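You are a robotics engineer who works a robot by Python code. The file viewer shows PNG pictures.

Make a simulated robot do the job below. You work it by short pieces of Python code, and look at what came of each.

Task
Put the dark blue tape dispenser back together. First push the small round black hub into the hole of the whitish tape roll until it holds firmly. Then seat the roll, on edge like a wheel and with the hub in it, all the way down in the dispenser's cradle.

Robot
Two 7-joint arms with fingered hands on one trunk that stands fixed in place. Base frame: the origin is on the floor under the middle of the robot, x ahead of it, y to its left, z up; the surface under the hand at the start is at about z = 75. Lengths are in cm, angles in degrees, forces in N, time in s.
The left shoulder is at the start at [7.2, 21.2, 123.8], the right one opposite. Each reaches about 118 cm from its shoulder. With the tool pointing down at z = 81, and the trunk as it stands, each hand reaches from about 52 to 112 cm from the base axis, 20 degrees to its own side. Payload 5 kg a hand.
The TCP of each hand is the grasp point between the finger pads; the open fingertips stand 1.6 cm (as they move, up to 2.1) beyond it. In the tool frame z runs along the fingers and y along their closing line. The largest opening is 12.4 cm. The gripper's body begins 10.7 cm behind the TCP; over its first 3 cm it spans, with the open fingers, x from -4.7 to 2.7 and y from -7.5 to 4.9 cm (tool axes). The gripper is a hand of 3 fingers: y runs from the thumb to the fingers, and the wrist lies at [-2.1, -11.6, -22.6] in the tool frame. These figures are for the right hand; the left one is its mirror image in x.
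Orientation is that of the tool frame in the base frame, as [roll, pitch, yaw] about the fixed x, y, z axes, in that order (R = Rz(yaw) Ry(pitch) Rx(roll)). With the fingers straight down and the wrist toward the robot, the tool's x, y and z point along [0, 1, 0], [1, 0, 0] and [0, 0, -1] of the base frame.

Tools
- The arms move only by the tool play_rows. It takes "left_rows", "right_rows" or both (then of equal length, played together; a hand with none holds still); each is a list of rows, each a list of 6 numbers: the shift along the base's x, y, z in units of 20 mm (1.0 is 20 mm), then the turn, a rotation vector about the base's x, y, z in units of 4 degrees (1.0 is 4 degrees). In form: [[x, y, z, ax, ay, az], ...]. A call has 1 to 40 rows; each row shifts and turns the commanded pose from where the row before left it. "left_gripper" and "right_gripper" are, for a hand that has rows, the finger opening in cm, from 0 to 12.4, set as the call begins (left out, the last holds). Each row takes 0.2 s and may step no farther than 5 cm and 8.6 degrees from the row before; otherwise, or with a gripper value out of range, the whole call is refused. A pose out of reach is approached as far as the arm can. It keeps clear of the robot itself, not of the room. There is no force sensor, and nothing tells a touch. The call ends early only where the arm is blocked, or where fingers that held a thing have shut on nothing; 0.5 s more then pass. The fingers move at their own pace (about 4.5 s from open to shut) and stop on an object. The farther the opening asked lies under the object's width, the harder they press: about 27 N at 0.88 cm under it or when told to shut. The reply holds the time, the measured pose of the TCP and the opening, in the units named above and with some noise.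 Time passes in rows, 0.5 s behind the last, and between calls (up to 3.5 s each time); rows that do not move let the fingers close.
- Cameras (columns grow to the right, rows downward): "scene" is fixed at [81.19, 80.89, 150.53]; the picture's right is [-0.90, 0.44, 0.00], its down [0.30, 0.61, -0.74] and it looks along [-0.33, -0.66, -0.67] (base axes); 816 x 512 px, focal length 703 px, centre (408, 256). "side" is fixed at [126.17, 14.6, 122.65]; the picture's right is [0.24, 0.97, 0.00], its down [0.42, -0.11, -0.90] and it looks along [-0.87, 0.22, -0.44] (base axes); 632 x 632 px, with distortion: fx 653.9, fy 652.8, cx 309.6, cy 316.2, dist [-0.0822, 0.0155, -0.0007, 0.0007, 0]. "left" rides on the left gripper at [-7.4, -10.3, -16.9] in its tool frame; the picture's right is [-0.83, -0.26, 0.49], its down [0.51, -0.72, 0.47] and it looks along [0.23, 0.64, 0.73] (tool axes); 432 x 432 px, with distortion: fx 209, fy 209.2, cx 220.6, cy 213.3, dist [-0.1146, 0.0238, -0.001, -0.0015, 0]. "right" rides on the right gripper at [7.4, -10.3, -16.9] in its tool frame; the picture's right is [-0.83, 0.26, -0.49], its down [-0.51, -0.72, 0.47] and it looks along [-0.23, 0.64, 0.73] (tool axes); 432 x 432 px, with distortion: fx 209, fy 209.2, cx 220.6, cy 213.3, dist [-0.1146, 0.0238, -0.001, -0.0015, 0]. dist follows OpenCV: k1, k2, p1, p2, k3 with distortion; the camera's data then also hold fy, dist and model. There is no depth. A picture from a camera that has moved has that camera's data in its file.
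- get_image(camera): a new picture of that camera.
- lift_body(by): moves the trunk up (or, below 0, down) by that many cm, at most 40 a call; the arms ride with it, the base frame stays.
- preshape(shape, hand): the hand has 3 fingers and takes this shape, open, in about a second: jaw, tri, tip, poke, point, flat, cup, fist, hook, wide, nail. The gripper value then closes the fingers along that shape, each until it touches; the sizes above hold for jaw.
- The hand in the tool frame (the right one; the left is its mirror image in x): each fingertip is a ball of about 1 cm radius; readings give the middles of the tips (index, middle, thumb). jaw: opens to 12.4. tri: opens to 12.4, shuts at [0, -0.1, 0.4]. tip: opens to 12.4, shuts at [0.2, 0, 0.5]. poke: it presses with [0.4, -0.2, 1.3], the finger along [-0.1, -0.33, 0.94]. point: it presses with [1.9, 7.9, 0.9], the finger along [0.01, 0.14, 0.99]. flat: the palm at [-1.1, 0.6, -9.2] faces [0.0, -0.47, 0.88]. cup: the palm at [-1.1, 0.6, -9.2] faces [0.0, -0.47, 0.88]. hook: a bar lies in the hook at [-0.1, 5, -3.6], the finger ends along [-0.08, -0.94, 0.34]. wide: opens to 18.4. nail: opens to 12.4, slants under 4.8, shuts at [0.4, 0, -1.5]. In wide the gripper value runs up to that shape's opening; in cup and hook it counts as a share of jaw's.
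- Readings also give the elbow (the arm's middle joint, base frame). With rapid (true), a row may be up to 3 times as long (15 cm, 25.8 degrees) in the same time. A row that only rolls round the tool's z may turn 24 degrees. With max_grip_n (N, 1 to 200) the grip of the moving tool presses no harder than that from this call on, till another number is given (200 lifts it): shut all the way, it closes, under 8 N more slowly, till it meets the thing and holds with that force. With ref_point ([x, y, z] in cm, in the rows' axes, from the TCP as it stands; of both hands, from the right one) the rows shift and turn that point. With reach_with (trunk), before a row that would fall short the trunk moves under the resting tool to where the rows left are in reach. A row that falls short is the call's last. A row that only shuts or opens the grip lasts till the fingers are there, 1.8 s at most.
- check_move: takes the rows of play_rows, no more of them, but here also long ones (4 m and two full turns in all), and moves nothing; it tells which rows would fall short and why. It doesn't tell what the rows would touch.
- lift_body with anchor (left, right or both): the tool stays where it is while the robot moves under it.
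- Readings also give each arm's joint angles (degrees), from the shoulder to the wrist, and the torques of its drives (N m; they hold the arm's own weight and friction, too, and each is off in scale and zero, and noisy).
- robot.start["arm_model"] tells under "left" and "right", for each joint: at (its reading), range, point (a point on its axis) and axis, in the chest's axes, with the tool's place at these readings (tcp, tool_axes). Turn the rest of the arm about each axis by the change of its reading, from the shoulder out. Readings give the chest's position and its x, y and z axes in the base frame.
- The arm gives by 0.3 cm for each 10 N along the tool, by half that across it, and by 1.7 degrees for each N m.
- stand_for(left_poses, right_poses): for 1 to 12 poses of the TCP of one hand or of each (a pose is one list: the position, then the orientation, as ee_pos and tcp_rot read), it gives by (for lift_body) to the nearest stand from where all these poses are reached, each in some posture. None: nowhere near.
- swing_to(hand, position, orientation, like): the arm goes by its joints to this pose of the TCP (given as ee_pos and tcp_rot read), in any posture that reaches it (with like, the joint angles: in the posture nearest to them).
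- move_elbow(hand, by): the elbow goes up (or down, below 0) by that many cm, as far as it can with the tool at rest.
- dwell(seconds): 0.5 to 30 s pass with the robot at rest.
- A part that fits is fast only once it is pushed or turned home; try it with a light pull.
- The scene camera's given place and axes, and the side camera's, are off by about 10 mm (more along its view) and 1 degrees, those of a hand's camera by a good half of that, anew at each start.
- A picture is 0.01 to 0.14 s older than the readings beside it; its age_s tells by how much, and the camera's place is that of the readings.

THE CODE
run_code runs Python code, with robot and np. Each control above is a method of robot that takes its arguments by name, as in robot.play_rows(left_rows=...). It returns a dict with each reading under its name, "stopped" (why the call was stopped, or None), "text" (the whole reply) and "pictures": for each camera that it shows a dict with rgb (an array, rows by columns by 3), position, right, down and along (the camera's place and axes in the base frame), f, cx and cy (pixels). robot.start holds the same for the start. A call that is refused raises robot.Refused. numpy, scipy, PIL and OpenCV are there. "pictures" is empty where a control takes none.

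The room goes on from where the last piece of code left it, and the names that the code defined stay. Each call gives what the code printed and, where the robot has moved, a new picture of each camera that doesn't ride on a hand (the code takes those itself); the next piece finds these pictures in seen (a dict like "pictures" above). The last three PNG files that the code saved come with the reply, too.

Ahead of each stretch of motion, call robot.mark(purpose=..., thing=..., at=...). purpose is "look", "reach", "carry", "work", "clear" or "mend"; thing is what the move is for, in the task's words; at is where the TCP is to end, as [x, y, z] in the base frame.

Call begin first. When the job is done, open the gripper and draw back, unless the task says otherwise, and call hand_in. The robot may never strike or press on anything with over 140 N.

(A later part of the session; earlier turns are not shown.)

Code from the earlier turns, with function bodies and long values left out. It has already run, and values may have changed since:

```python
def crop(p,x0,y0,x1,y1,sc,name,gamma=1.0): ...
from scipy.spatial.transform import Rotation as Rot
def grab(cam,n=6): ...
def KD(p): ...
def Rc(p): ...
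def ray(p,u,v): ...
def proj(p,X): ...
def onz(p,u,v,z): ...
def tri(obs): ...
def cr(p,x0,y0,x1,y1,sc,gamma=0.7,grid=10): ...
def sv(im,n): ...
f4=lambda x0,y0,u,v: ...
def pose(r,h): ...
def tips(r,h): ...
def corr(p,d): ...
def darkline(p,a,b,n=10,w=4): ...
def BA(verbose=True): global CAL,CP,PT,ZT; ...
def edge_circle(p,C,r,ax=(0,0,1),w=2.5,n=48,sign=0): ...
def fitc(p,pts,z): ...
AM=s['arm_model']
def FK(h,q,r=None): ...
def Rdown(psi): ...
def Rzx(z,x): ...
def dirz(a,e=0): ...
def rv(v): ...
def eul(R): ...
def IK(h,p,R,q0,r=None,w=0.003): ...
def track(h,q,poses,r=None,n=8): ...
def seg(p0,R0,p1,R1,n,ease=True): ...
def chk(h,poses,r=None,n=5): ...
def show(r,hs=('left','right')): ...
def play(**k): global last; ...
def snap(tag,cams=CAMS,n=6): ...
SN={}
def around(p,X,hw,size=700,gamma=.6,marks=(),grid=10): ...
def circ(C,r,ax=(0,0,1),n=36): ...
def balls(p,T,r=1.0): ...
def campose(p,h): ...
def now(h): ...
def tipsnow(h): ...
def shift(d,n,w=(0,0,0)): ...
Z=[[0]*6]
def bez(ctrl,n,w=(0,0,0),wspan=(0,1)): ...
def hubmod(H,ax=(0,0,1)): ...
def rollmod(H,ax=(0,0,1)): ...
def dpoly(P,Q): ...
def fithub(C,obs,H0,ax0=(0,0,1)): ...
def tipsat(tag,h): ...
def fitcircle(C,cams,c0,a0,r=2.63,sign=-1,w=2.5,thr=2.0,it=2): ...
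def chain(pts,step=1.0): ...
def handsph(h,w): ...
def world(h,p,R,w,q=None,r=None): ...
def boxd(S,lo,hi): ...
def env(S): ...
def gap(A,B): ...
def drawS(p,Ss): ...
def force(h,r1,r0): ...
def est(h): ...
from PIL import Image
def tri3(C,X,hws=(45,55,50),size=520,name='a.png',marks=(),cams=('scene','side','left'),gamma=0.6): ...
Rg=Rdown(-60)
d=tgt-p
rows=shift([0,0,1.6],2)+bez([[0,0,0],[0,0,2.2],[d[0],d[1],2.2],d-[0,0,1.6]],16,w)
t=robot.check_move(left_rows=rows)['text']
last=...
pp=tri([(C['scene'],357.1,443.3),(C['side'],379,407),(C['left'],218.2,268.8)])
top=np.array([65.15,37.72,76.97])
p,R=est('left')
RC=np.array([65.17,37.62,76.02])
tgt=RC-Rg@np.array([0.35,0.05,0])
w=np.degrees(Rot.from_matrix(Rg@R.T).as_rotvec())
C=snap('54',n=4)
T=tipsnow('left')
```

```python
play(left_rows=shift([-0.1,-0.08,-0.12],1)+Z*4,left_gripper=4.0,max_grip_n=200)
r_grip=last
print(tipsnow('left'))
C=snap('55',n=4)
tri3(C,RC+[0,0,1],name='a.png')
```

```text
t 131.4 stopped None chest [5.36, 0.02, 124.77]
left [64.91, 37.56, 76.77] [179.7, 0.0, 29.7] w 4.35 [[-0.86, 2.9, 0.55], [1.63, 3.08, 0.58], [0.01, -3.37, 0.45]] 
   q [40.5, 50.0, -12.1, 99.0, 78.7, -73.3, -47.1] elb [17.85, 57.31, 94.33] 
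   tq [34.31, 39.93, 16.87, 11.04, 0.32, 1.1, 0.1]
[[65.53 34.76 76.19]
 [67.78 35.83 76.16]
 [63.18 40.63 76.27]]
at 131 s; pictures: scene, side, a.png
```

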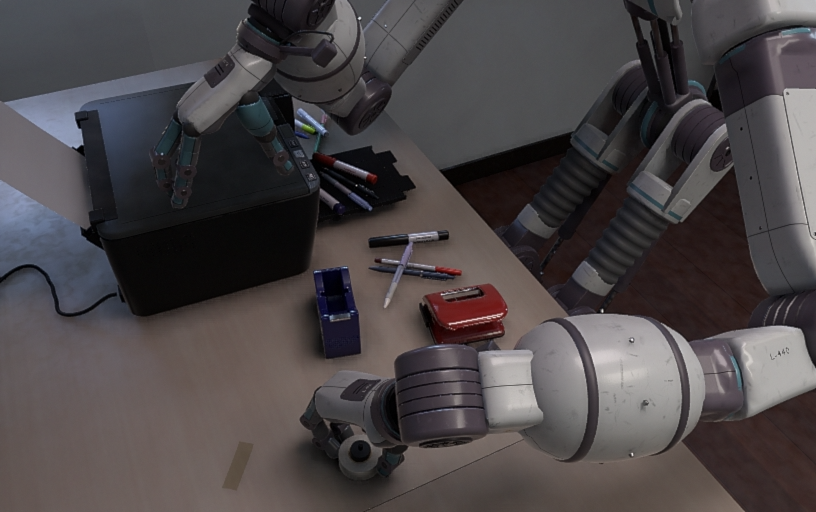

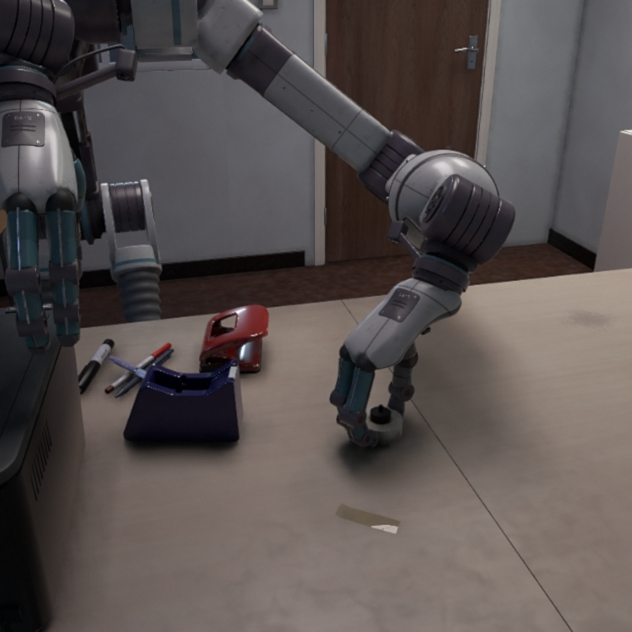

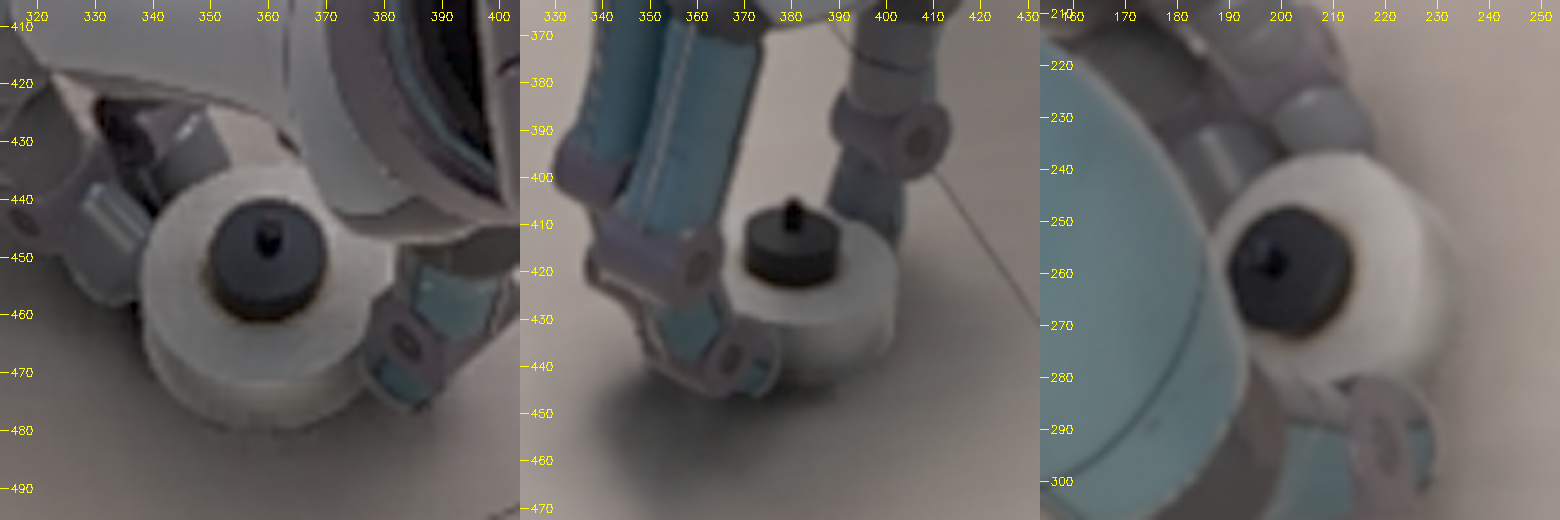

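```python
p,R=est('left')
robot.mark(purpose='work',thing='hub into tape roll',at=[float(p[0]),float(p[1]),float(p[2]+0.9)])
play(left_rows=shift([0,0,0.95],5))
C=snap('56',n=5)
print(est('left')[0]-p)
tri3(C,RC+[0,0,1],name='a.png')
```

```text
t 132.7 stopped None chest [5.37, 0.02, 124.77]
left [65.05, 37.63, 77.57] [179.7, 0.1, 29.7] w 4.23 [[-0.86, 2.9, 0.55], [1.52, 2.93, 0.53], [-0.01, -3.6, 0.43]] 
   q [41.0, 50.3, -12.0, 99.5, 79.0, -73.9, -46.5] elb [18.05, 57.41, 94.36] 
   tq [35.13, 40.0, 16.25, 10.22, 0.36, 1.05, 0.07]
[ 0.07 -0.03  0.82]
at 133 s; pictures: scene, side, a.png
```

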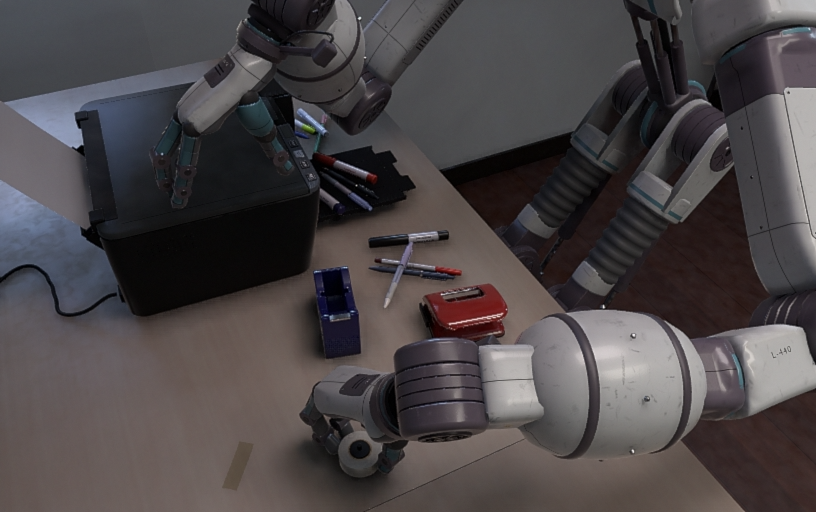

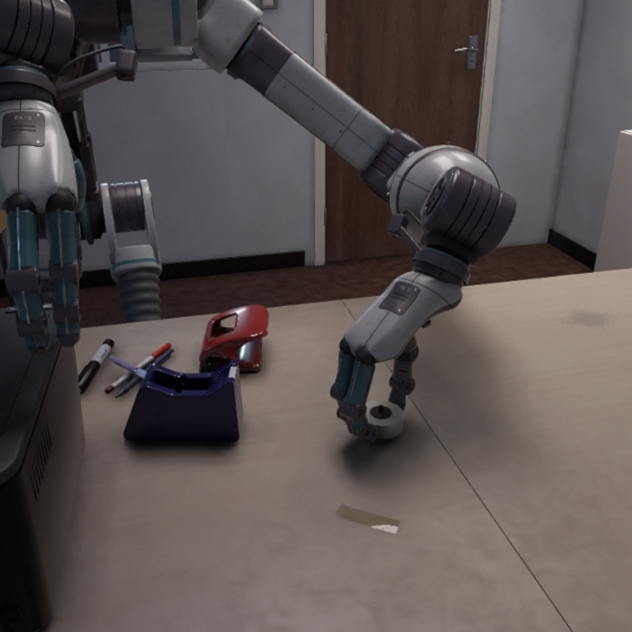

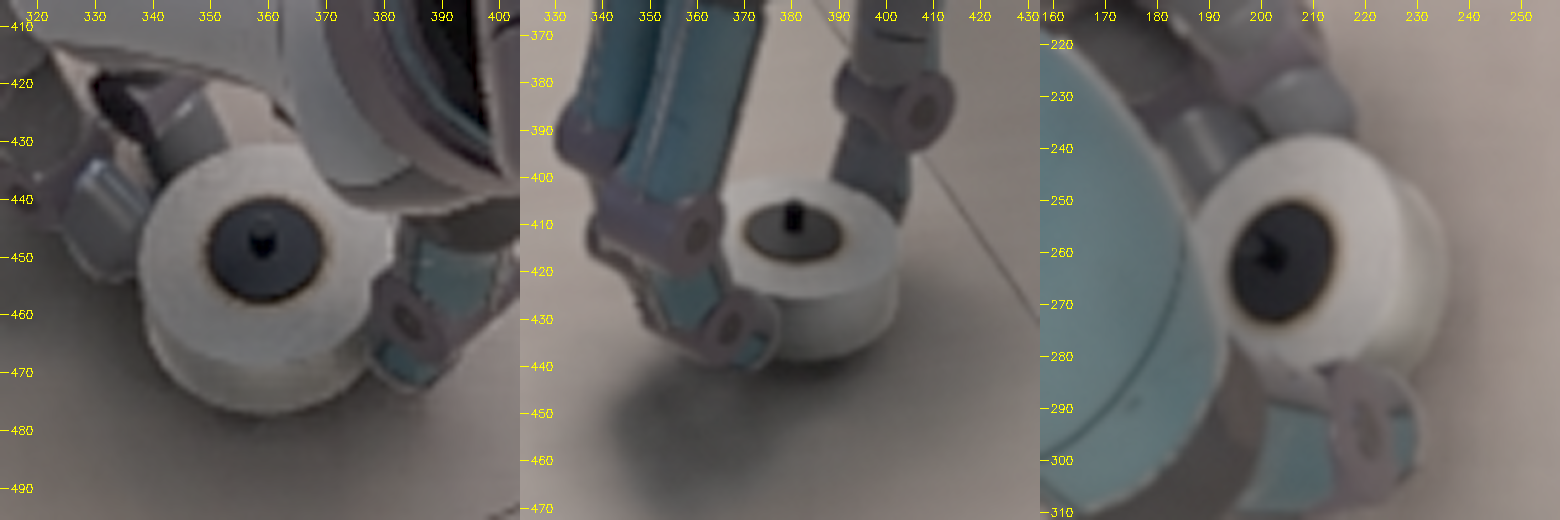

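```python
r_flush=last
p,R=est('left')
robot.mark(purpose='work',thing='hub in tape roll (light pull)',at=[float(p[0]),float(p[1]),float(p[2]+0.5)])
play(left_rows=shift([0,0,0.5],5))
C=snap('57',n=5)
print(est('left')[0]-p)
tri3(C,RC+[0,0,1],name='a.png')
```

```text
t 133.9 stopped None chest [5.36, 0.02, 124.77]
left [65.05, 37.48, 78.17] [179.7, 0.0, 29.7] w 4.26 [[-0.86, 2.9, 0.55], [1.52, 2.93, 0.53], [0.02, -3.57, 0.44]] 
   q [41.1, 50.5, -11.9, 100.0, 79.1, -74.1, -46.0] elb [18.31, 57.62, 94.62] 
   tq [34.97, 39.73, 16.16, 9.68, 0.33, 0.88, 0.11]
[-0.02 -0.09  0.62]
at 134 s; pictures: scene, side, a.png
```

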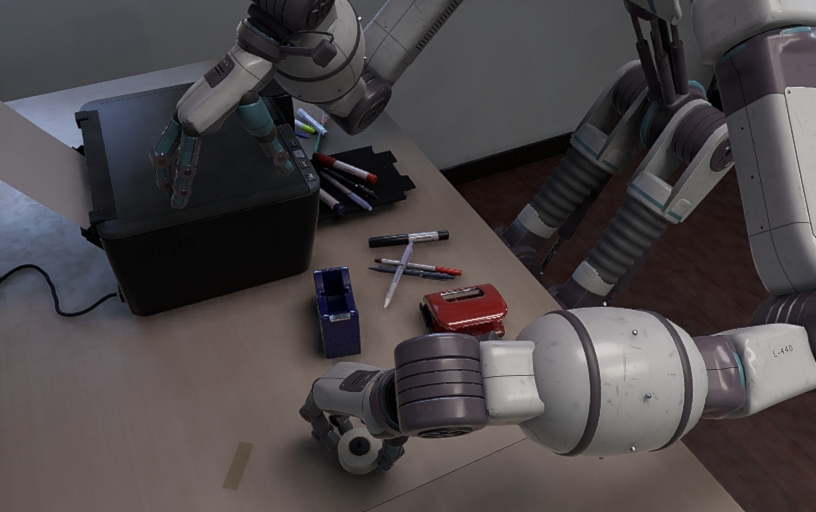

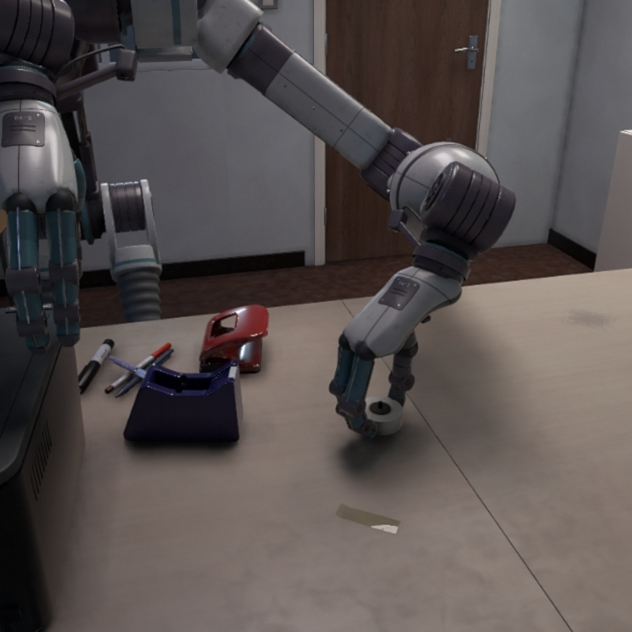

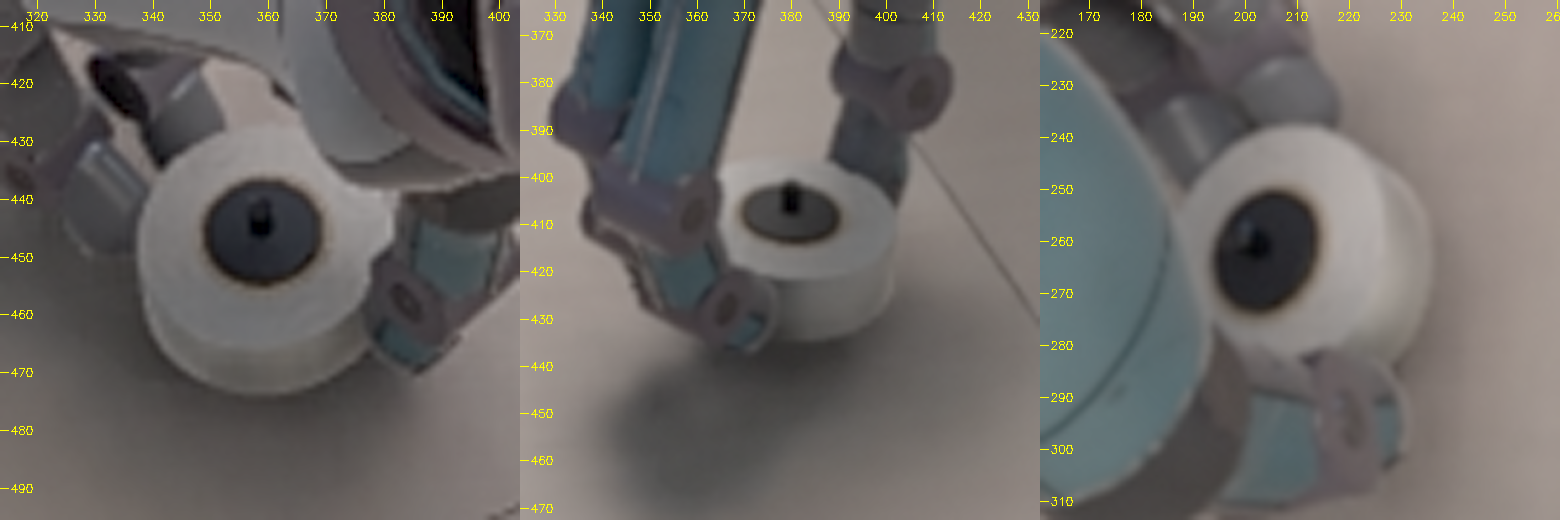

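```python
C=snap('58',n=12)
C56=SN['56'][0]
pp=tri([(C['scene'],358.4,440.3),(C['side'],379.8,401.3),(C['left'],198.8,259.3)]);print(pp)
H=pp[0]-[0,0,0.83]
a=[around(C[k],H,24,520,gamma=0.5,grid=5) for k in ['scene','side','left']]
b=[around(C56[k],H-[0,0,0.55],24,520,gamma=0.5,grid=5) for k in ['scene','side','left']]
Image.fromarray(np.vstack([np.hstack(a),np.hstack(b)]).astype(np.uint8)).save('a.png')
print(proj(C['right'],H[None]))
sv(around(C['right'],H,40,700,gamma=0.6),'b.png')
```

```text
(array([65.17, 37.74, 79.33]), [0.1, 0.01, 0.11])
[[-51.77 206.78]]
at 134 s; pictures: a.png, b.png
```

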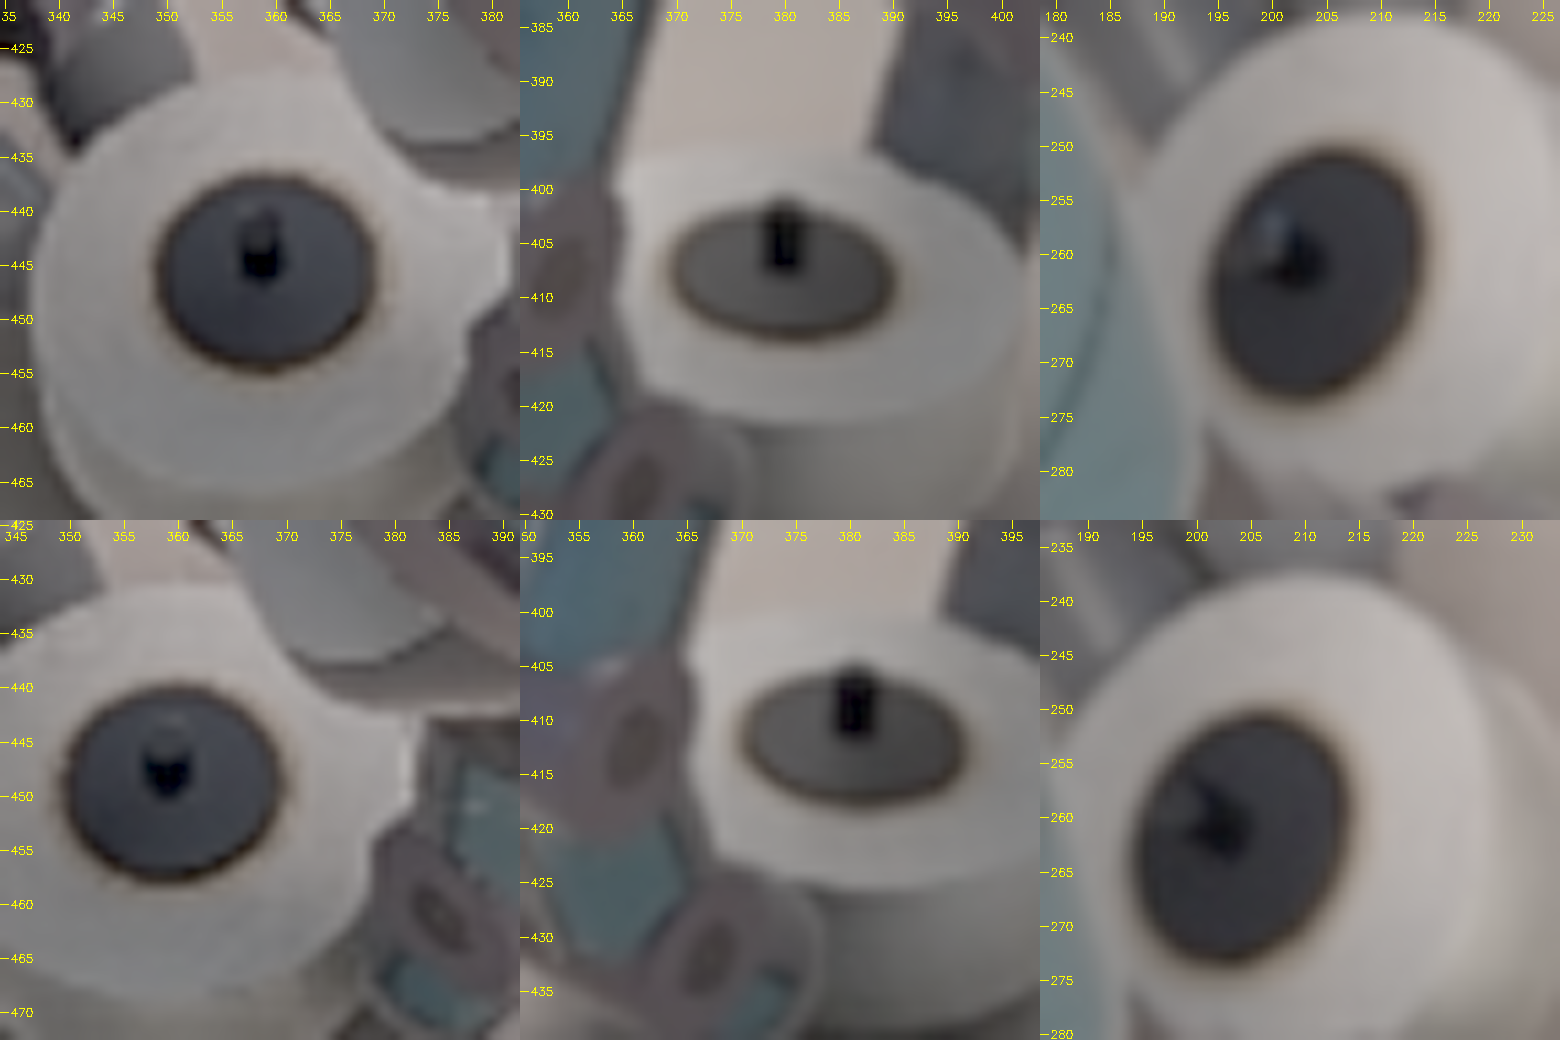

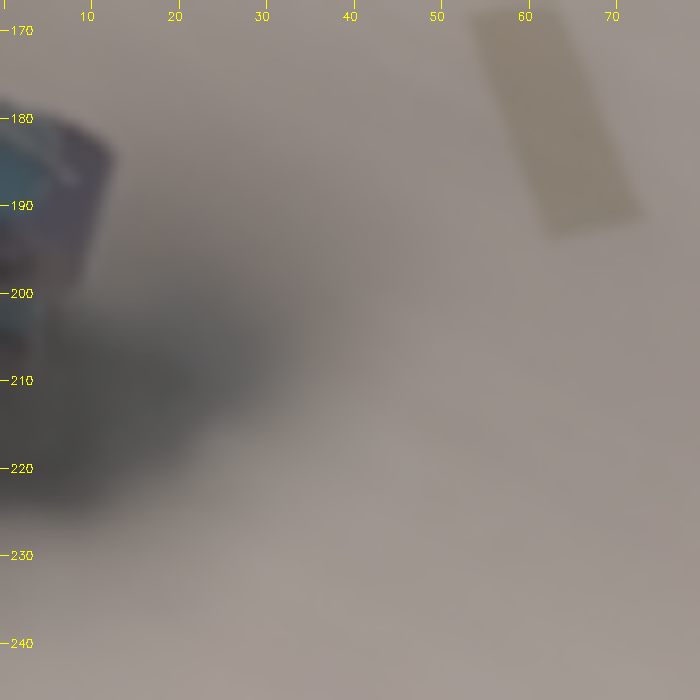

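```python
r_up=last
p,R=est('left')
robot.mark(purpose='work',thing='hub in tape roll (light pull)',at=[float(p[0]),float(p[1]),float(p[2]-0.78)])
play(left_rows=shift([0,0,-0.78],5))
C=snap('59',n=10)
print(est('left')[0]-p, force('left',last,r_up))
C58=SN['58'][0]
def fixcrop(Cs,name='a.png'):
    rowsI=[]
    for CC in Cs:
        rowsI.append(np.hstack([cr(CC['scene'],335,425,383,473,520) if False else crop(CC['scene'],359,448,24),crop(CC['side'],380,411,24),crop(CC['left'],205,261,24)]))
    Image.fromarray(np.vstack(rowsI).astype(np.uint8)).save(name)
import cv2
def crop(p,u,v,hw,size=520,gamma=0.55):
    im=np.clip(p['rgb'],0,255).astype(np.float32)/255
    k=size/(2*hw)
    M=np.array([[1/k,0,u-hw+0.5/k],[0,1/k,v-hw+0.5/k]])
    o=cv2.warpAffine(im,M,(size,size),flags=cv2.INTER_CUBIC|cv2.WARP_INVERSE_MAP)
    o=(np.clip(o,0,1)**gamma*255).astype(np.uint8).copy()
    for a in range(int(np.ceil((u-hw)/5))*5,int(u+hw),5):
        x=int((a-u+hw)*k);cv2.line(o,(x,0),(x,8),(255,255,0),1)
        if a%10==0: cv2.putText(o,str(a),(x-12,20),0,0.4,(255,255,0),1)
    for a in range(int(np.ceil((v-hw)/5))*5,int(v+hw),5):
        y=int((a-v+hw)*k);cv2.line(o,(0,y),(8,y),(255,255,0),1)
        if a%10==0: cv2.putText(o,str(a),(10,y+4),0,0.4,(255,255,0),1)
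    return o
fixcrop([C,C56,C58])
```

```text
t 135.1 stopped None chest [5.36, 0.02, 124.77]
left [64.96, 37.39, 77.29] [179.7, 0.1, 29.7] w 4.26 [[-0.86, 2.9, 0.55], [1.52, 2.93, 0.53], [0.02, -3.57, 0.44]] 
   q [40.8, 50.2, -12.1, 99.4, 78.9, -73.6, -46.6] elb [17.95, 57.39, 94.37] 
   tq [34.24, 40.69, 16.57, 10.53, 0.27, 1.2, 0.05]
[-0.07 -0.03 -0.84] [-0.85  0.09 -0.59]
at 135 s; pictures: scene, side, a.png
```

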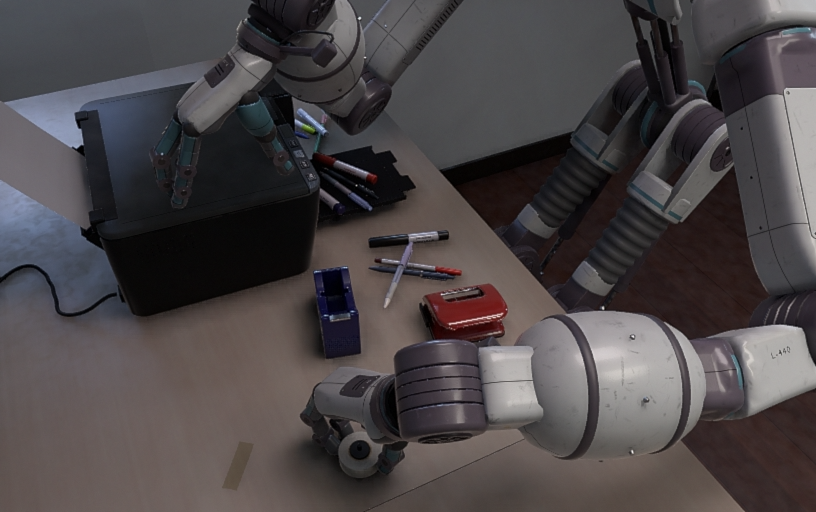

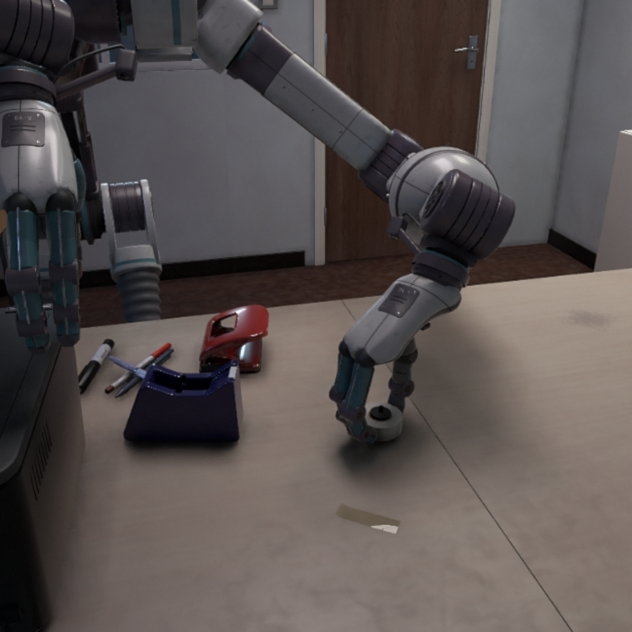

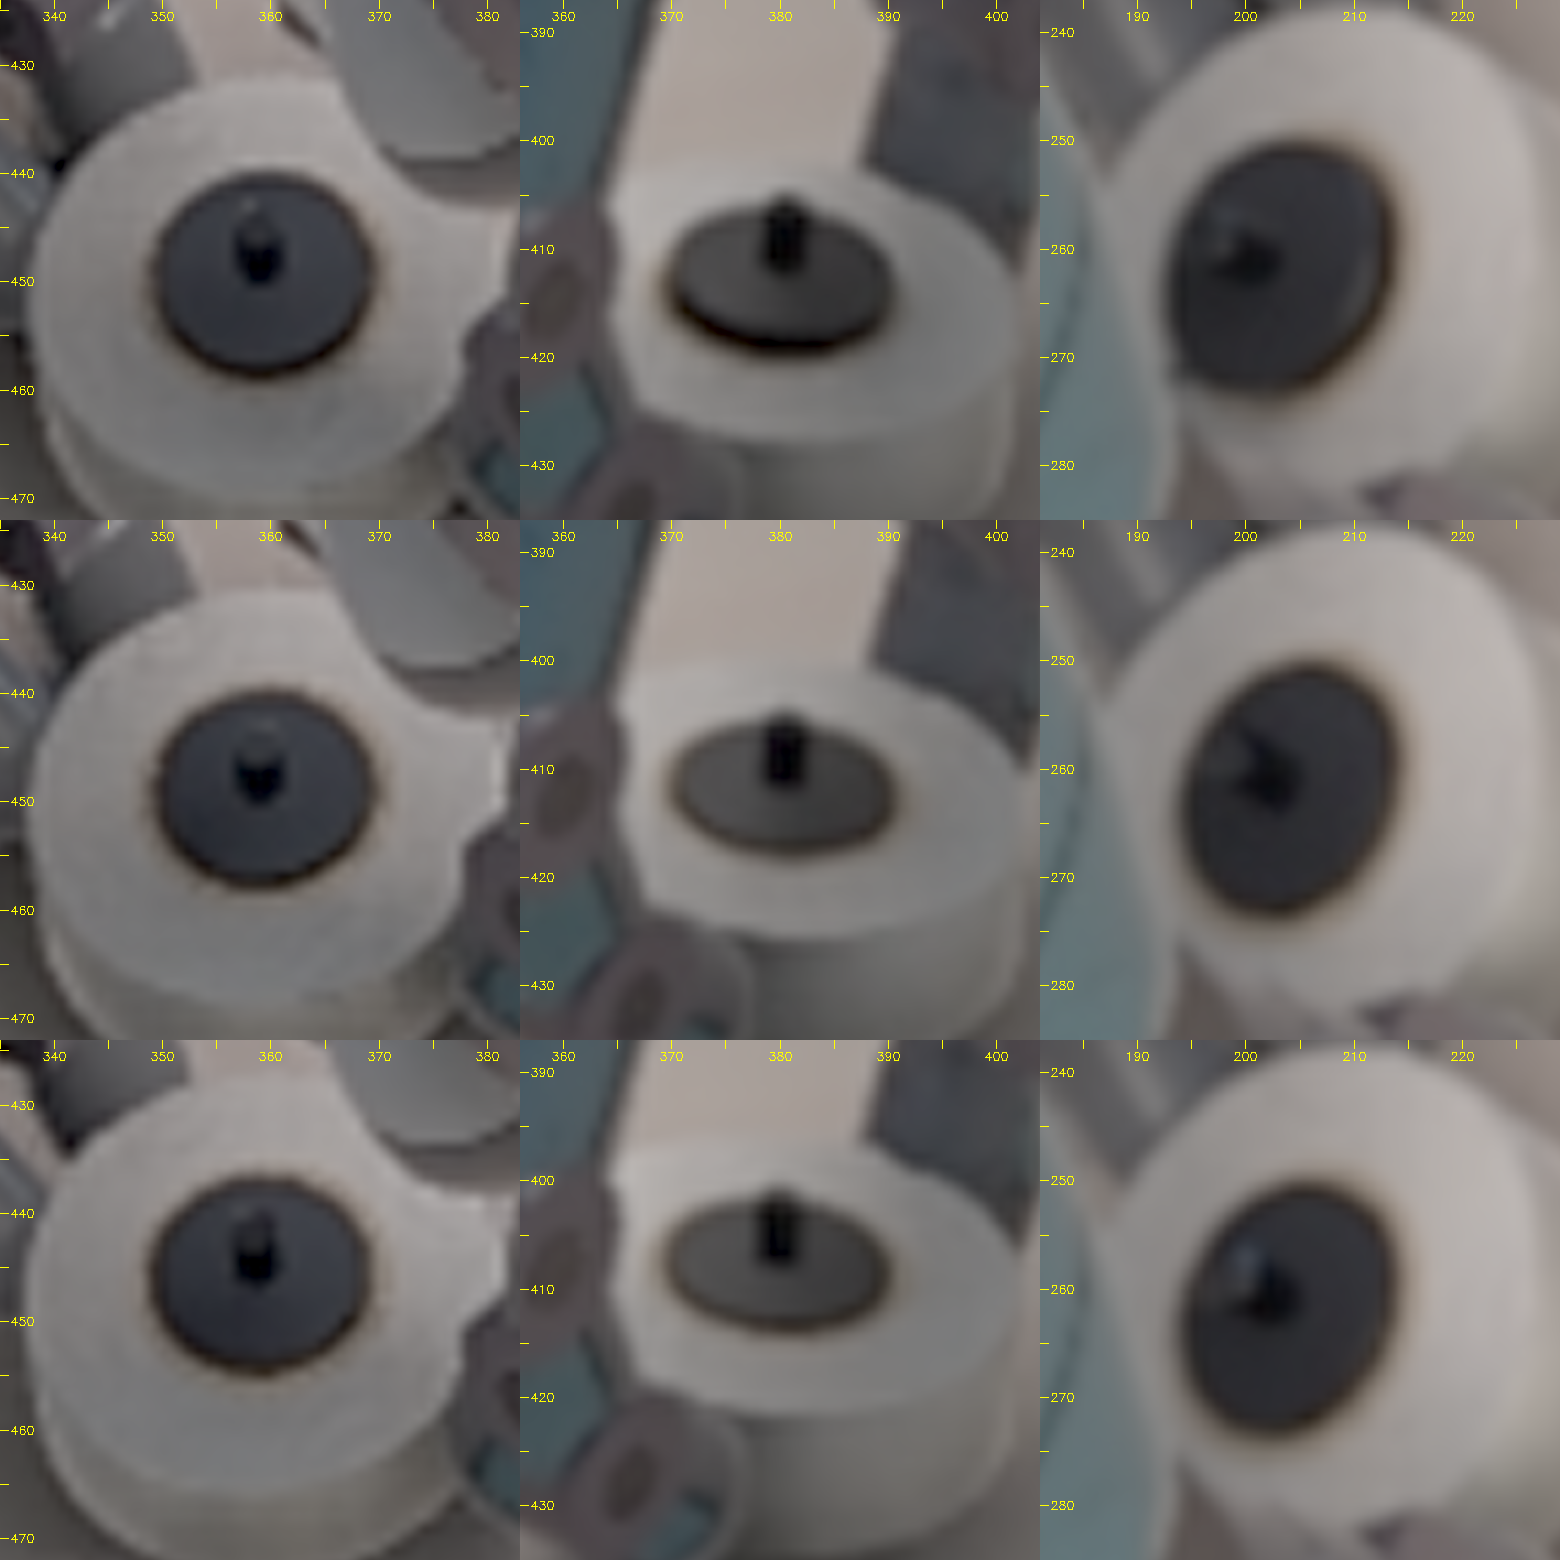

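```python
print(AM['left']['range'],AM['right']['range'])
def Rleft(az,el,roll=0):
    z=dirz(az,el); up=np.array([0,0,1.]); x=up-z*(up@z); x/=np.linalg.norm(x)
    return rv(z*roll)@Rzx(z,x)
qL=np.array(last['left_joint angles']); qR=np.array(last['right_joint angles'])
cL=np.array([0.35,-0.1,0.7])  # roll centre in left tool frame
for RCn,az,el in [((66,26,92),-14.7,-20),((66,26,92),-14.7,0),((64,24,92),-14.7,-20),((64,24,92),-14.7,0),((68,24,90),-14.7,-20),((68,24,90),-14.7,0),((68,24,90),0,-20),((68,24,90),0,0)]:
    RCn=np.array(RCn,float);RL=Rleft(az,el);pL=RCn-RL@cL
    print('---',RCn,az,el)
    q1=track('left',qL,[(pL,RL)],last)
    RR=Rdown(az); pR=RCn+[0,0,1.0]-RR@np.array([0,0.45,0])
    q2=track('right',qR,[(pR+[0,0,7],RR),(pR,RR)],last)
    A=world('left',pL,RL,4.3,q1,last);B=world('right',pR,RR,4.0,q2,last)
    print('gap',gap(A,B).round(2),'L',{k:round(v,1) for k,v in env(A).items()},'R',{k:round(v,1) for k,v in env(B).items()})
```

```text
[[-66.0, 170.0], [-23.0, 147.0], [-147.0, 147.0], [2.0, 144.0], [-164.0, 164.0], [-115.0, 115.0], [-172.0, 172.0]] [[-66.0, 170.0], [-23.0, 147.0], [-147.0, 147.0], [2.0, 144.0], [-164.0, 164.0], [-115.0, 115.0], [-172.0, 172.0]]
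--- [66. 26. 92.] -14.7 -20
left [65.22 26.1  91.91] [  22.   43.    4.  121.   92.  -49. -122.] err 0.00 elbow [ 8. 54. 89.] wrist [ 48.  42. 102.]
right [ 65.56  26.11 100.  ] [  99.   -3.  -74.   96.   34. -115.   93.] err 0.00 elbow [ 53. -15. 110.] wrist [ 54.  27. 123.]
right [65.56 26.11 93.  ] [  95.   -2.  -78.   95.   30. -110.   95.] err 0.00 elbow [ 52. -16. 107.] wrist [ 54.  27. 116.]
gap 0.96 L {'printer': np.float64(15.2), 'tray': np.float64(22.9), 'disp': np.float64(6.2), 'punch': np.float64(10.1), 'table': np.float64(13.1)} R {'printer': np.float64(8.9), 'tray': np.float64(20.0), 'disp': np.float64(9.1), 'punch': np.float64(14.1), 'table': np.float64(16.5)}
--- [66. 26. 92.] -14.7 0
left [65.3  26.08 91.65] [  18.   29.   10.  117.  105.  -49. -155.] err 0.00 elbow [ 4. 45. 82.] wrist [46. 43. 94.]
right [ 65.56  26.11 100.  ] [  99.   -3.  -74.   96.   34. -115.   93.] err 0.00 elbow [ 53. -15. 110.] wrist [ 54.  27. 123.]
right [65.56 26.11 93.  ] [  95.   -2.  -78.   95.   30. -110.   95.] err 0.00 elbow [ 52. -16. 107.] wrist [ 54.  27. 116.]
gap 1.32 L {'printer': np.float64(15.3), 'tray': np.float64(22.3), 'disp': np.float64(5.2), 'punch': np.float64(6.3), 'table': np.float64(5.6)} R {'printer': np.float64(8.9), 'tray': np.float64(20.0), 'disp': np.float64(9.1), 'punch': np.float64(14.1), 'table': np.float64(16.5)}
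--- [64. 24. 92.] -14.7 -20
left [63.22 24.1  91.91] [  20.   44.    3.  125.   90.  -46. -119.] err 0.00 elbow [ 6. 55. 90.] wrist [ 46.  40. 102.]
right [ 63.56  24.11 100.  ] [ 102.    0.  -77.  101.   39. -115.   98.] err 0.00 elbow [ 53. -18. 112.] wrist [ 52.  25. 123.]
right [63.56 24.11 93.  ] [  98.    1.  -82.  100.   35. -111.  100.] err 0.00 elbow [ 52. -19. 108.] wrist [ 52.  25. 116.]
gap 0.96 L {'printer': np.float64(13.2), 'tray': np.float64(20.9), 'disp': np.float64(6.2), 'punch': np.float64(9.4), 'table': np.float64(13.3)} R {'printer': np.float64(10.4), 'tray': np.float64(21.9), 'disp': np.float64(8.3), 'punch': np.float64(12.6), 'table': np.float64(16.5)}
--- [64. 24. 92.] -14.7 0
left [63.3  24.08 91.65] [  15.   30.    9.  121.  104.  -46. -154.] err 0.00 elbow [ 2. 45. 83.] wrist [44. 41. 94.]
right [ 63.56  24.11 100.  ] [ 102.    0.  -77.  101.   39. -115.   98.] err 0.00 elbow [ 53. -18. 112.] wrist [ 52.  25. 123.]
right [63.56 24.11 93.  ] [  98.    1.  -82.  100.   35. -111.  100.] err 0.00 elbow [ 52. -19. 108.] wrist [ 52.  25. 116.]
gap 1.32 L {'printer': np.float64(13.3), 'tray': np.float64(20.3), 'disp': np.float64(5.2), 'punch': np.float64(5.8), 'table': np.float64(5.8)} R {'printer': np.float64(10.4), 'tray': np.float64(21.9), 'disp': np.float64(8.3), 'punch': np.float64(12.6), 'table': np.float64(16.5)}
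--- [68. 24. 90.] -14.7 -20
left [67.22 24.1  89.91] [  25.   42.   -1.  119.   90.  -47. -122.] err 0.00 elbow [10. 53. 88.] wrist [ 50.  40. 100.]
right [67.56 24.11 98.  ] [  93.   -2.  -69.   96.   26. -115.   86.] err 0.00 elbow [ 51. -16. 105.] wrist [ 56.  25. 121.]
right [67.56 24.11 91.  ] [  89.   -0.  -73.   94.   23. -110.   88.] err 0.00 elbow [ 50. -17. 102.] wrist [ 56.  25. 114.]
gap 0.96 L {'printer': np.float64(13.1), 'tray': np.float64(20.7), 'disp': np.float64(4.4), 'punch': np.float64(9.3), 'table': np.float64(11.7)} R {'printer': np.float64(5.9), 'tray': np.float64(15.7), 'disp': np.float64(6.6), 'punch': np.float64(14.6), 'table': np.float64(14.5)}
--- [68. 24. 90.] -14.7 0
left [67.3  24.08 89.65] [  20.   29.    6.  114.  104.  -47. -157.] err 0.00 elbow [ 5. 45. 82.] wrist [48. 41. 92.]
right [67.56 24.11 98.  ] [  93.   -2.  -69.   96.   26. -115.   86.] err 0.00 elbow [ 51. -16. 105.] wrist [ 56.  25. 121.]
right [67.56 24.11 91.  ] [  89.   -0.  -73.   94.   23. -110.   88.] err 0.00 elbow [ 50. -17. 102.] wrist [ 56.  25. 114.]
gap 1.32 L {'printer': np.float64(13.3), 'tray': np.float64(20.3), 'disp': np.float64(3.2), 'punch': np.float64(5.1), 'table': np.float64(4.2)} R {'printer': np.float64(5.9), 'tray': np.float64(15.7), 'disp': np.float64(6.6), 'punch': np.float64(14.6), 'table': np.float64(14.5)}
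--- [68. 24. 90.] 0 -20
left [67.22 23.9  89.91] [ 24.  49. -10. 126.  60. -29. -89.] err 0.00 elbow [ 9. 57. 92.] wrist [ 47.  35. 100.]
right [67.55 24.   98.  ] [  72.  -11.  -48.   99.   -2. -113.   48.] err 0.00 elbow [42. -9. 93.] wrist [ 56.  22. 121.]
right [67.55 24.   91.  ] [  67.   -9.  -50.   98.   -3. -106.   50.] err 0.00 elbow [ 39. -11.  90.] wrist [ 56.  22. 114.]
gap 0.96 L {'printer': np.float64(12.3), 'tray': np.float64(20.1), 'disp': np.float64(4.6), 'punch': np.float64(6.3), 'table': np.float64(11.7)} R {'printer': np.float64(5.0), 'tray': np.float64(3.0), 'disp': np.float64(6.3), 'punch': np.float64(14.2), 'table': np.float64(8.9)}
--- [68. 24. 90.] 0 0
left [67.3  23.9  89.65] [ 22.  56. -21. 121.  51.   2. -93.] err 0.00 elbow [ 8. 60. 96.] wrist [45. 35. 92.]
right [67.55 24.   98.  ] [  72.  -11.  -48.   99.   -2. -113.   48.] err 0.00 elbow [42. -9. 93.] wrist [ 56.  22. 121.]
right [67.55 24.   91.  ] [  67.   -9.  -50.   98.   -3. -106.   50.] err 0.00 elbow [ 39. -11.  90.] wrist [ 56.  22. 114.]
gap 1.32 L {'printer': np.float64(12.3), 'tray': np.float64(19.4), 'disp': np.float64(3.2), 'punch': np.float64(3.9), 'table': np.float64(5.0)} R {'printer': np.float64(5.0), 'tray': np.float64(3.0), 'disp': np.float64(6.3), 'punch': np.float64(14.2), 'table': np.float64(8.9)}
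at 135 s; pictures: none, as the robot has not moved
```

```python
RCn=np.array([66,25,90.5]);RL=Rleft(-14.7,-20);pL=RCn-RL@cL
robot.mark(purpose='carry',thing='tape roll with hub',at=[float(x) for x in pL])
play(left_rows=shift([0,0,1.0],4))
C=snap('60',n=6)
fixcrop([C,C58])
```

```text
t 136.3 stopped None chest [5.37, 0.02, 124.77]
left [65.05, 37.43, 78.33] [179.7, 0.0, 29.7] w 4.3 [[-0.86, 2.9, 0.55], [1.63, 3.01, 0.5], [-0.14, -3.47, 0.42]] 
   q [41.3, 50.6, -11.9, 99.9, 79.3, -74.3, -46.0] elb [18.39, 57.67, 94.8] 
   tq [34.04, 41.5, 17.78, 10.55, 0.32, 0.78, 0.09]
at 136 s; pictures: scene, side, a.png
```

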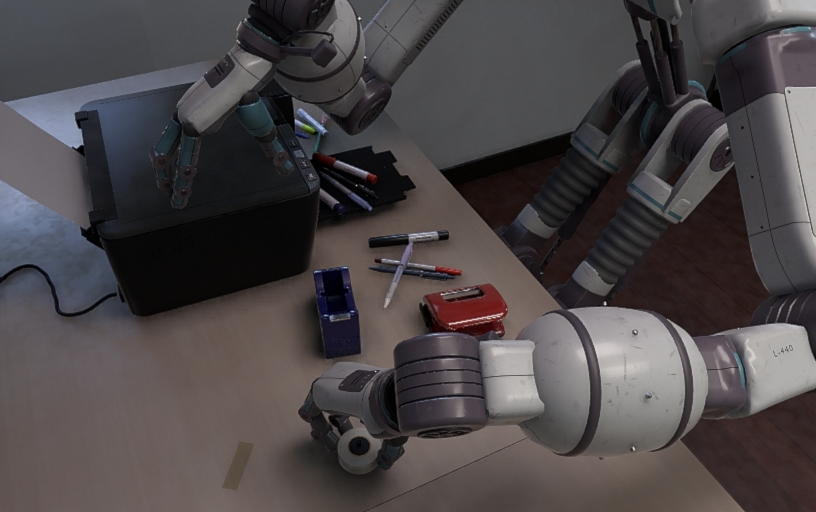

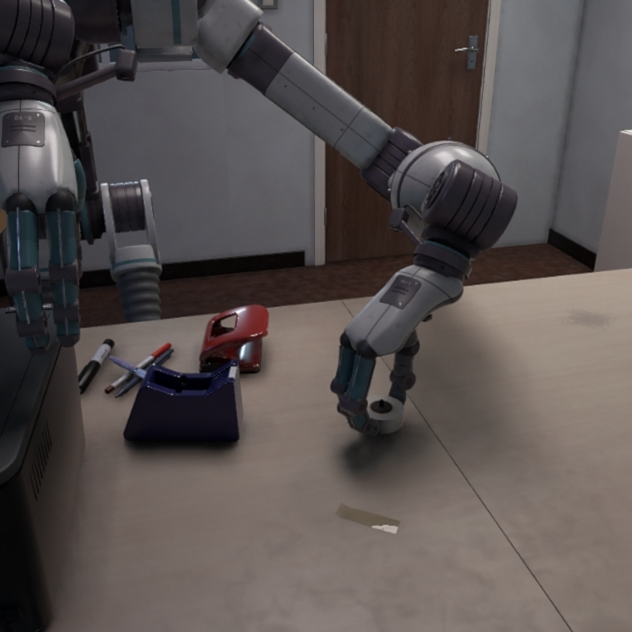

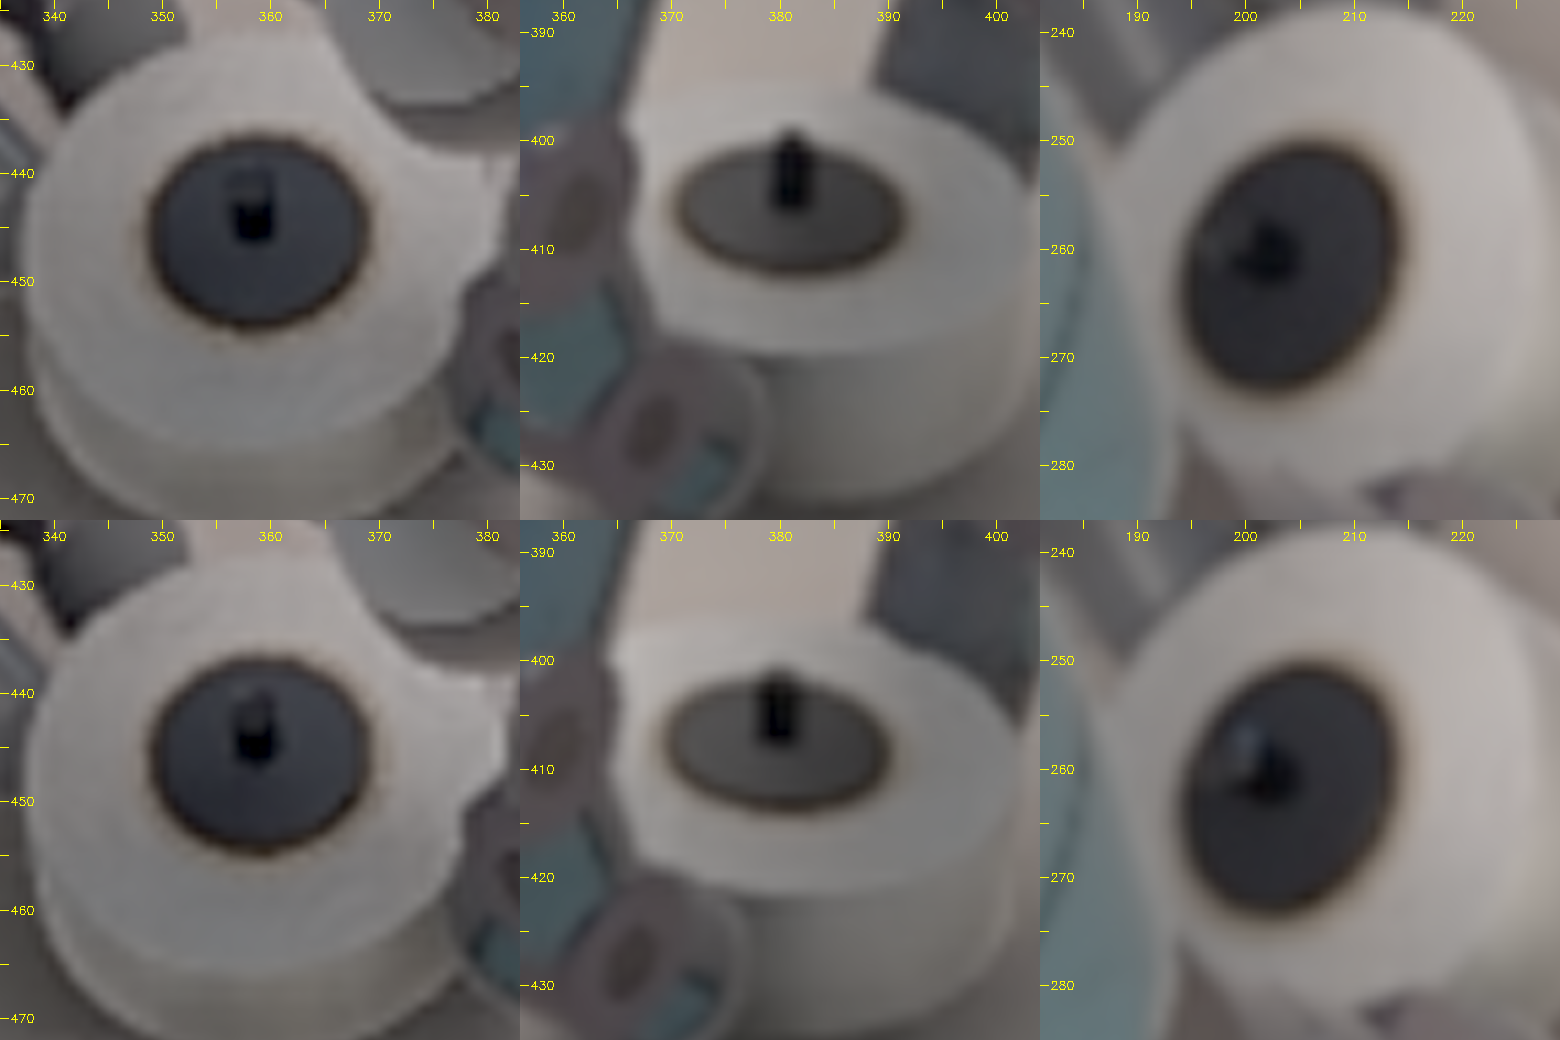

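```python
def rollout(p,R,rows):
    out=[]
    for r in rows:
        p=p+np.array(r[:3])*2; R=rv(np.array(r[3:])*4)@R; out.append((p.copy(),R.copy()))
    return out
def wdeg(R1,R0): return np.degrees(Rot.from_matrix(R1@R0.T).as_rotvec())
pl,Rl=est('left');pr,Rr=est('right')
RR=Rdown(-14.7); pRup=RCn-RR@np.array([-0.2,0.45,0])+[0,0,6.0]
dL=pL-pl; dR=pRup-pr
N=24
rowsL=bez([[0,0,0],[0.5,0,7],dL+[1,5,0.5],dL],20,wdeg(RL,Rl))+Z*4
rowsR=Z*6+bez([[0,0,0],[dR[0]*.4,8,1.0],dR+[0,-3,3.5],dR],18,wdeg(RR,Rr))
print(wdeg(RL,Rl),np.linalg.norm(wdeg(RL,Rl)),pRup)
qL=np.array(last['left_joint angles']); qR=np.array(last['right_joint angles'])
for i,((a,A),(b,B)) in enumerate(zip(rollout(pl,Rl,rowsL),rollout(pr,Rr,rowsR))):
    qL,e1=IK('left',a,A,qL,last);qR,e2=IK('right',b,B,qR,last)
    if i%2:
        SA=world('left',a,A,4.3,qL,last);SB=world('right',b,B,max(6,12.4-0.55*i),qR,last)
        print(i,a.round(1),b.round(1),'gap %.1f'%gap(SA,SB),'envL %.1f envR %.1f'%(min(env(SA).values()),min(env(SB).values())),'err %.2f %.2f'%(e1,e2),FK('right',qR,last)[2][3].round())
print(robot.check_move(left_rows=rowsL,right_rows=rowsR)['text'])
```

```text
[  9.59 -70.96 -38.41] 81.25403883363437 [65.62 25.31 96.5 ]
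1 [65.  37.5 79.5] [68.7  5.6 98. ] gap 26.7 envL 3.0 envR 2.7 err 0.00 0.00 [ 40. -23.  89.]
3 [65.1 37.1 81.2] [68.7  5.6 98. ] gap 25.7 envL 4.6 envR 2.7 err 0.00 0.00 [ 40. -23.  89.]
5 [65.3 36.3 83.2] [68.7  5.6 98. ] gap 24.4 envL 6.5 envR 2.7 err 0.00 0.00 [ 40. -23.  89.]
7 [65.5 35.  85.3] [68.5  7.1 98.1] gap 21.4 envL 6.9 envR 3.6 err 0.00 0.00 [ 41. -23.  90.]
9 [65.6 33.2 87.2] [68.1  9.4 98.4] gap 17.0 envL 6.3 envR 5.0 err 0.00 0.00 [ 44. -25.  94.]
11 [65.7 31.1 88.7] [67.5 12.5 98.7] gap 11.6 envL 5.7 envR 5.0 err 0.00 0.00 [ 47. -25.  97.]
13 [65.7 29.1 89.8] [67.  15.7 98.9] gap 6.4 envL 5.2 envR 5.1 err 0.00 0.00 [ 49. -24. 101.]
15 [65.5 27.3 90.3] [66.4 18.8 98.9] gap 2.5 envL 5.0 envR 6.3 err 0.00 0.00 [ 50. -22. 103.]
17 [65.4 25.9 90.4] [66.  21.5 98.5] gap 1.5 envL 4.9 envR 7.4 err 0.00 0.00 [ 51. -20. 105.]
19 [65.2 25.1 90.4] [65.7 23.5 97.8] gap 2.5 envL 4.7 envR 8.0 err 0.00 0.00 [ 51. -18. 106.]
21 [65.2 25.1 90.4] [65.6 24.7 97.1] gap 2.7 envL 4.7 envR 8.2 err 0.00 0.00 [ 51. -17. 106.]
23 [65.2 25.1 90.4] [65.6 25.3 96.5] gap 2.6 envL 4.7 envR 8.1 err 0.00 0.00 [ 51. -16. 105.]
every row is in reach
left fingertips at the last pose, as now bent (base frame): [[64.7, 22.1, 89.4], [65.5, 21.8, 91.8], [66.4, 28.3, 90.2]]
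right fingertips at the last pose, as now bent (base frame): [[72.7, 24.4, 96.0], [72.1, 21.9, 95.9], [58.6, 27.1, 96.2]]
at 136 s; pictures: scene, side
```

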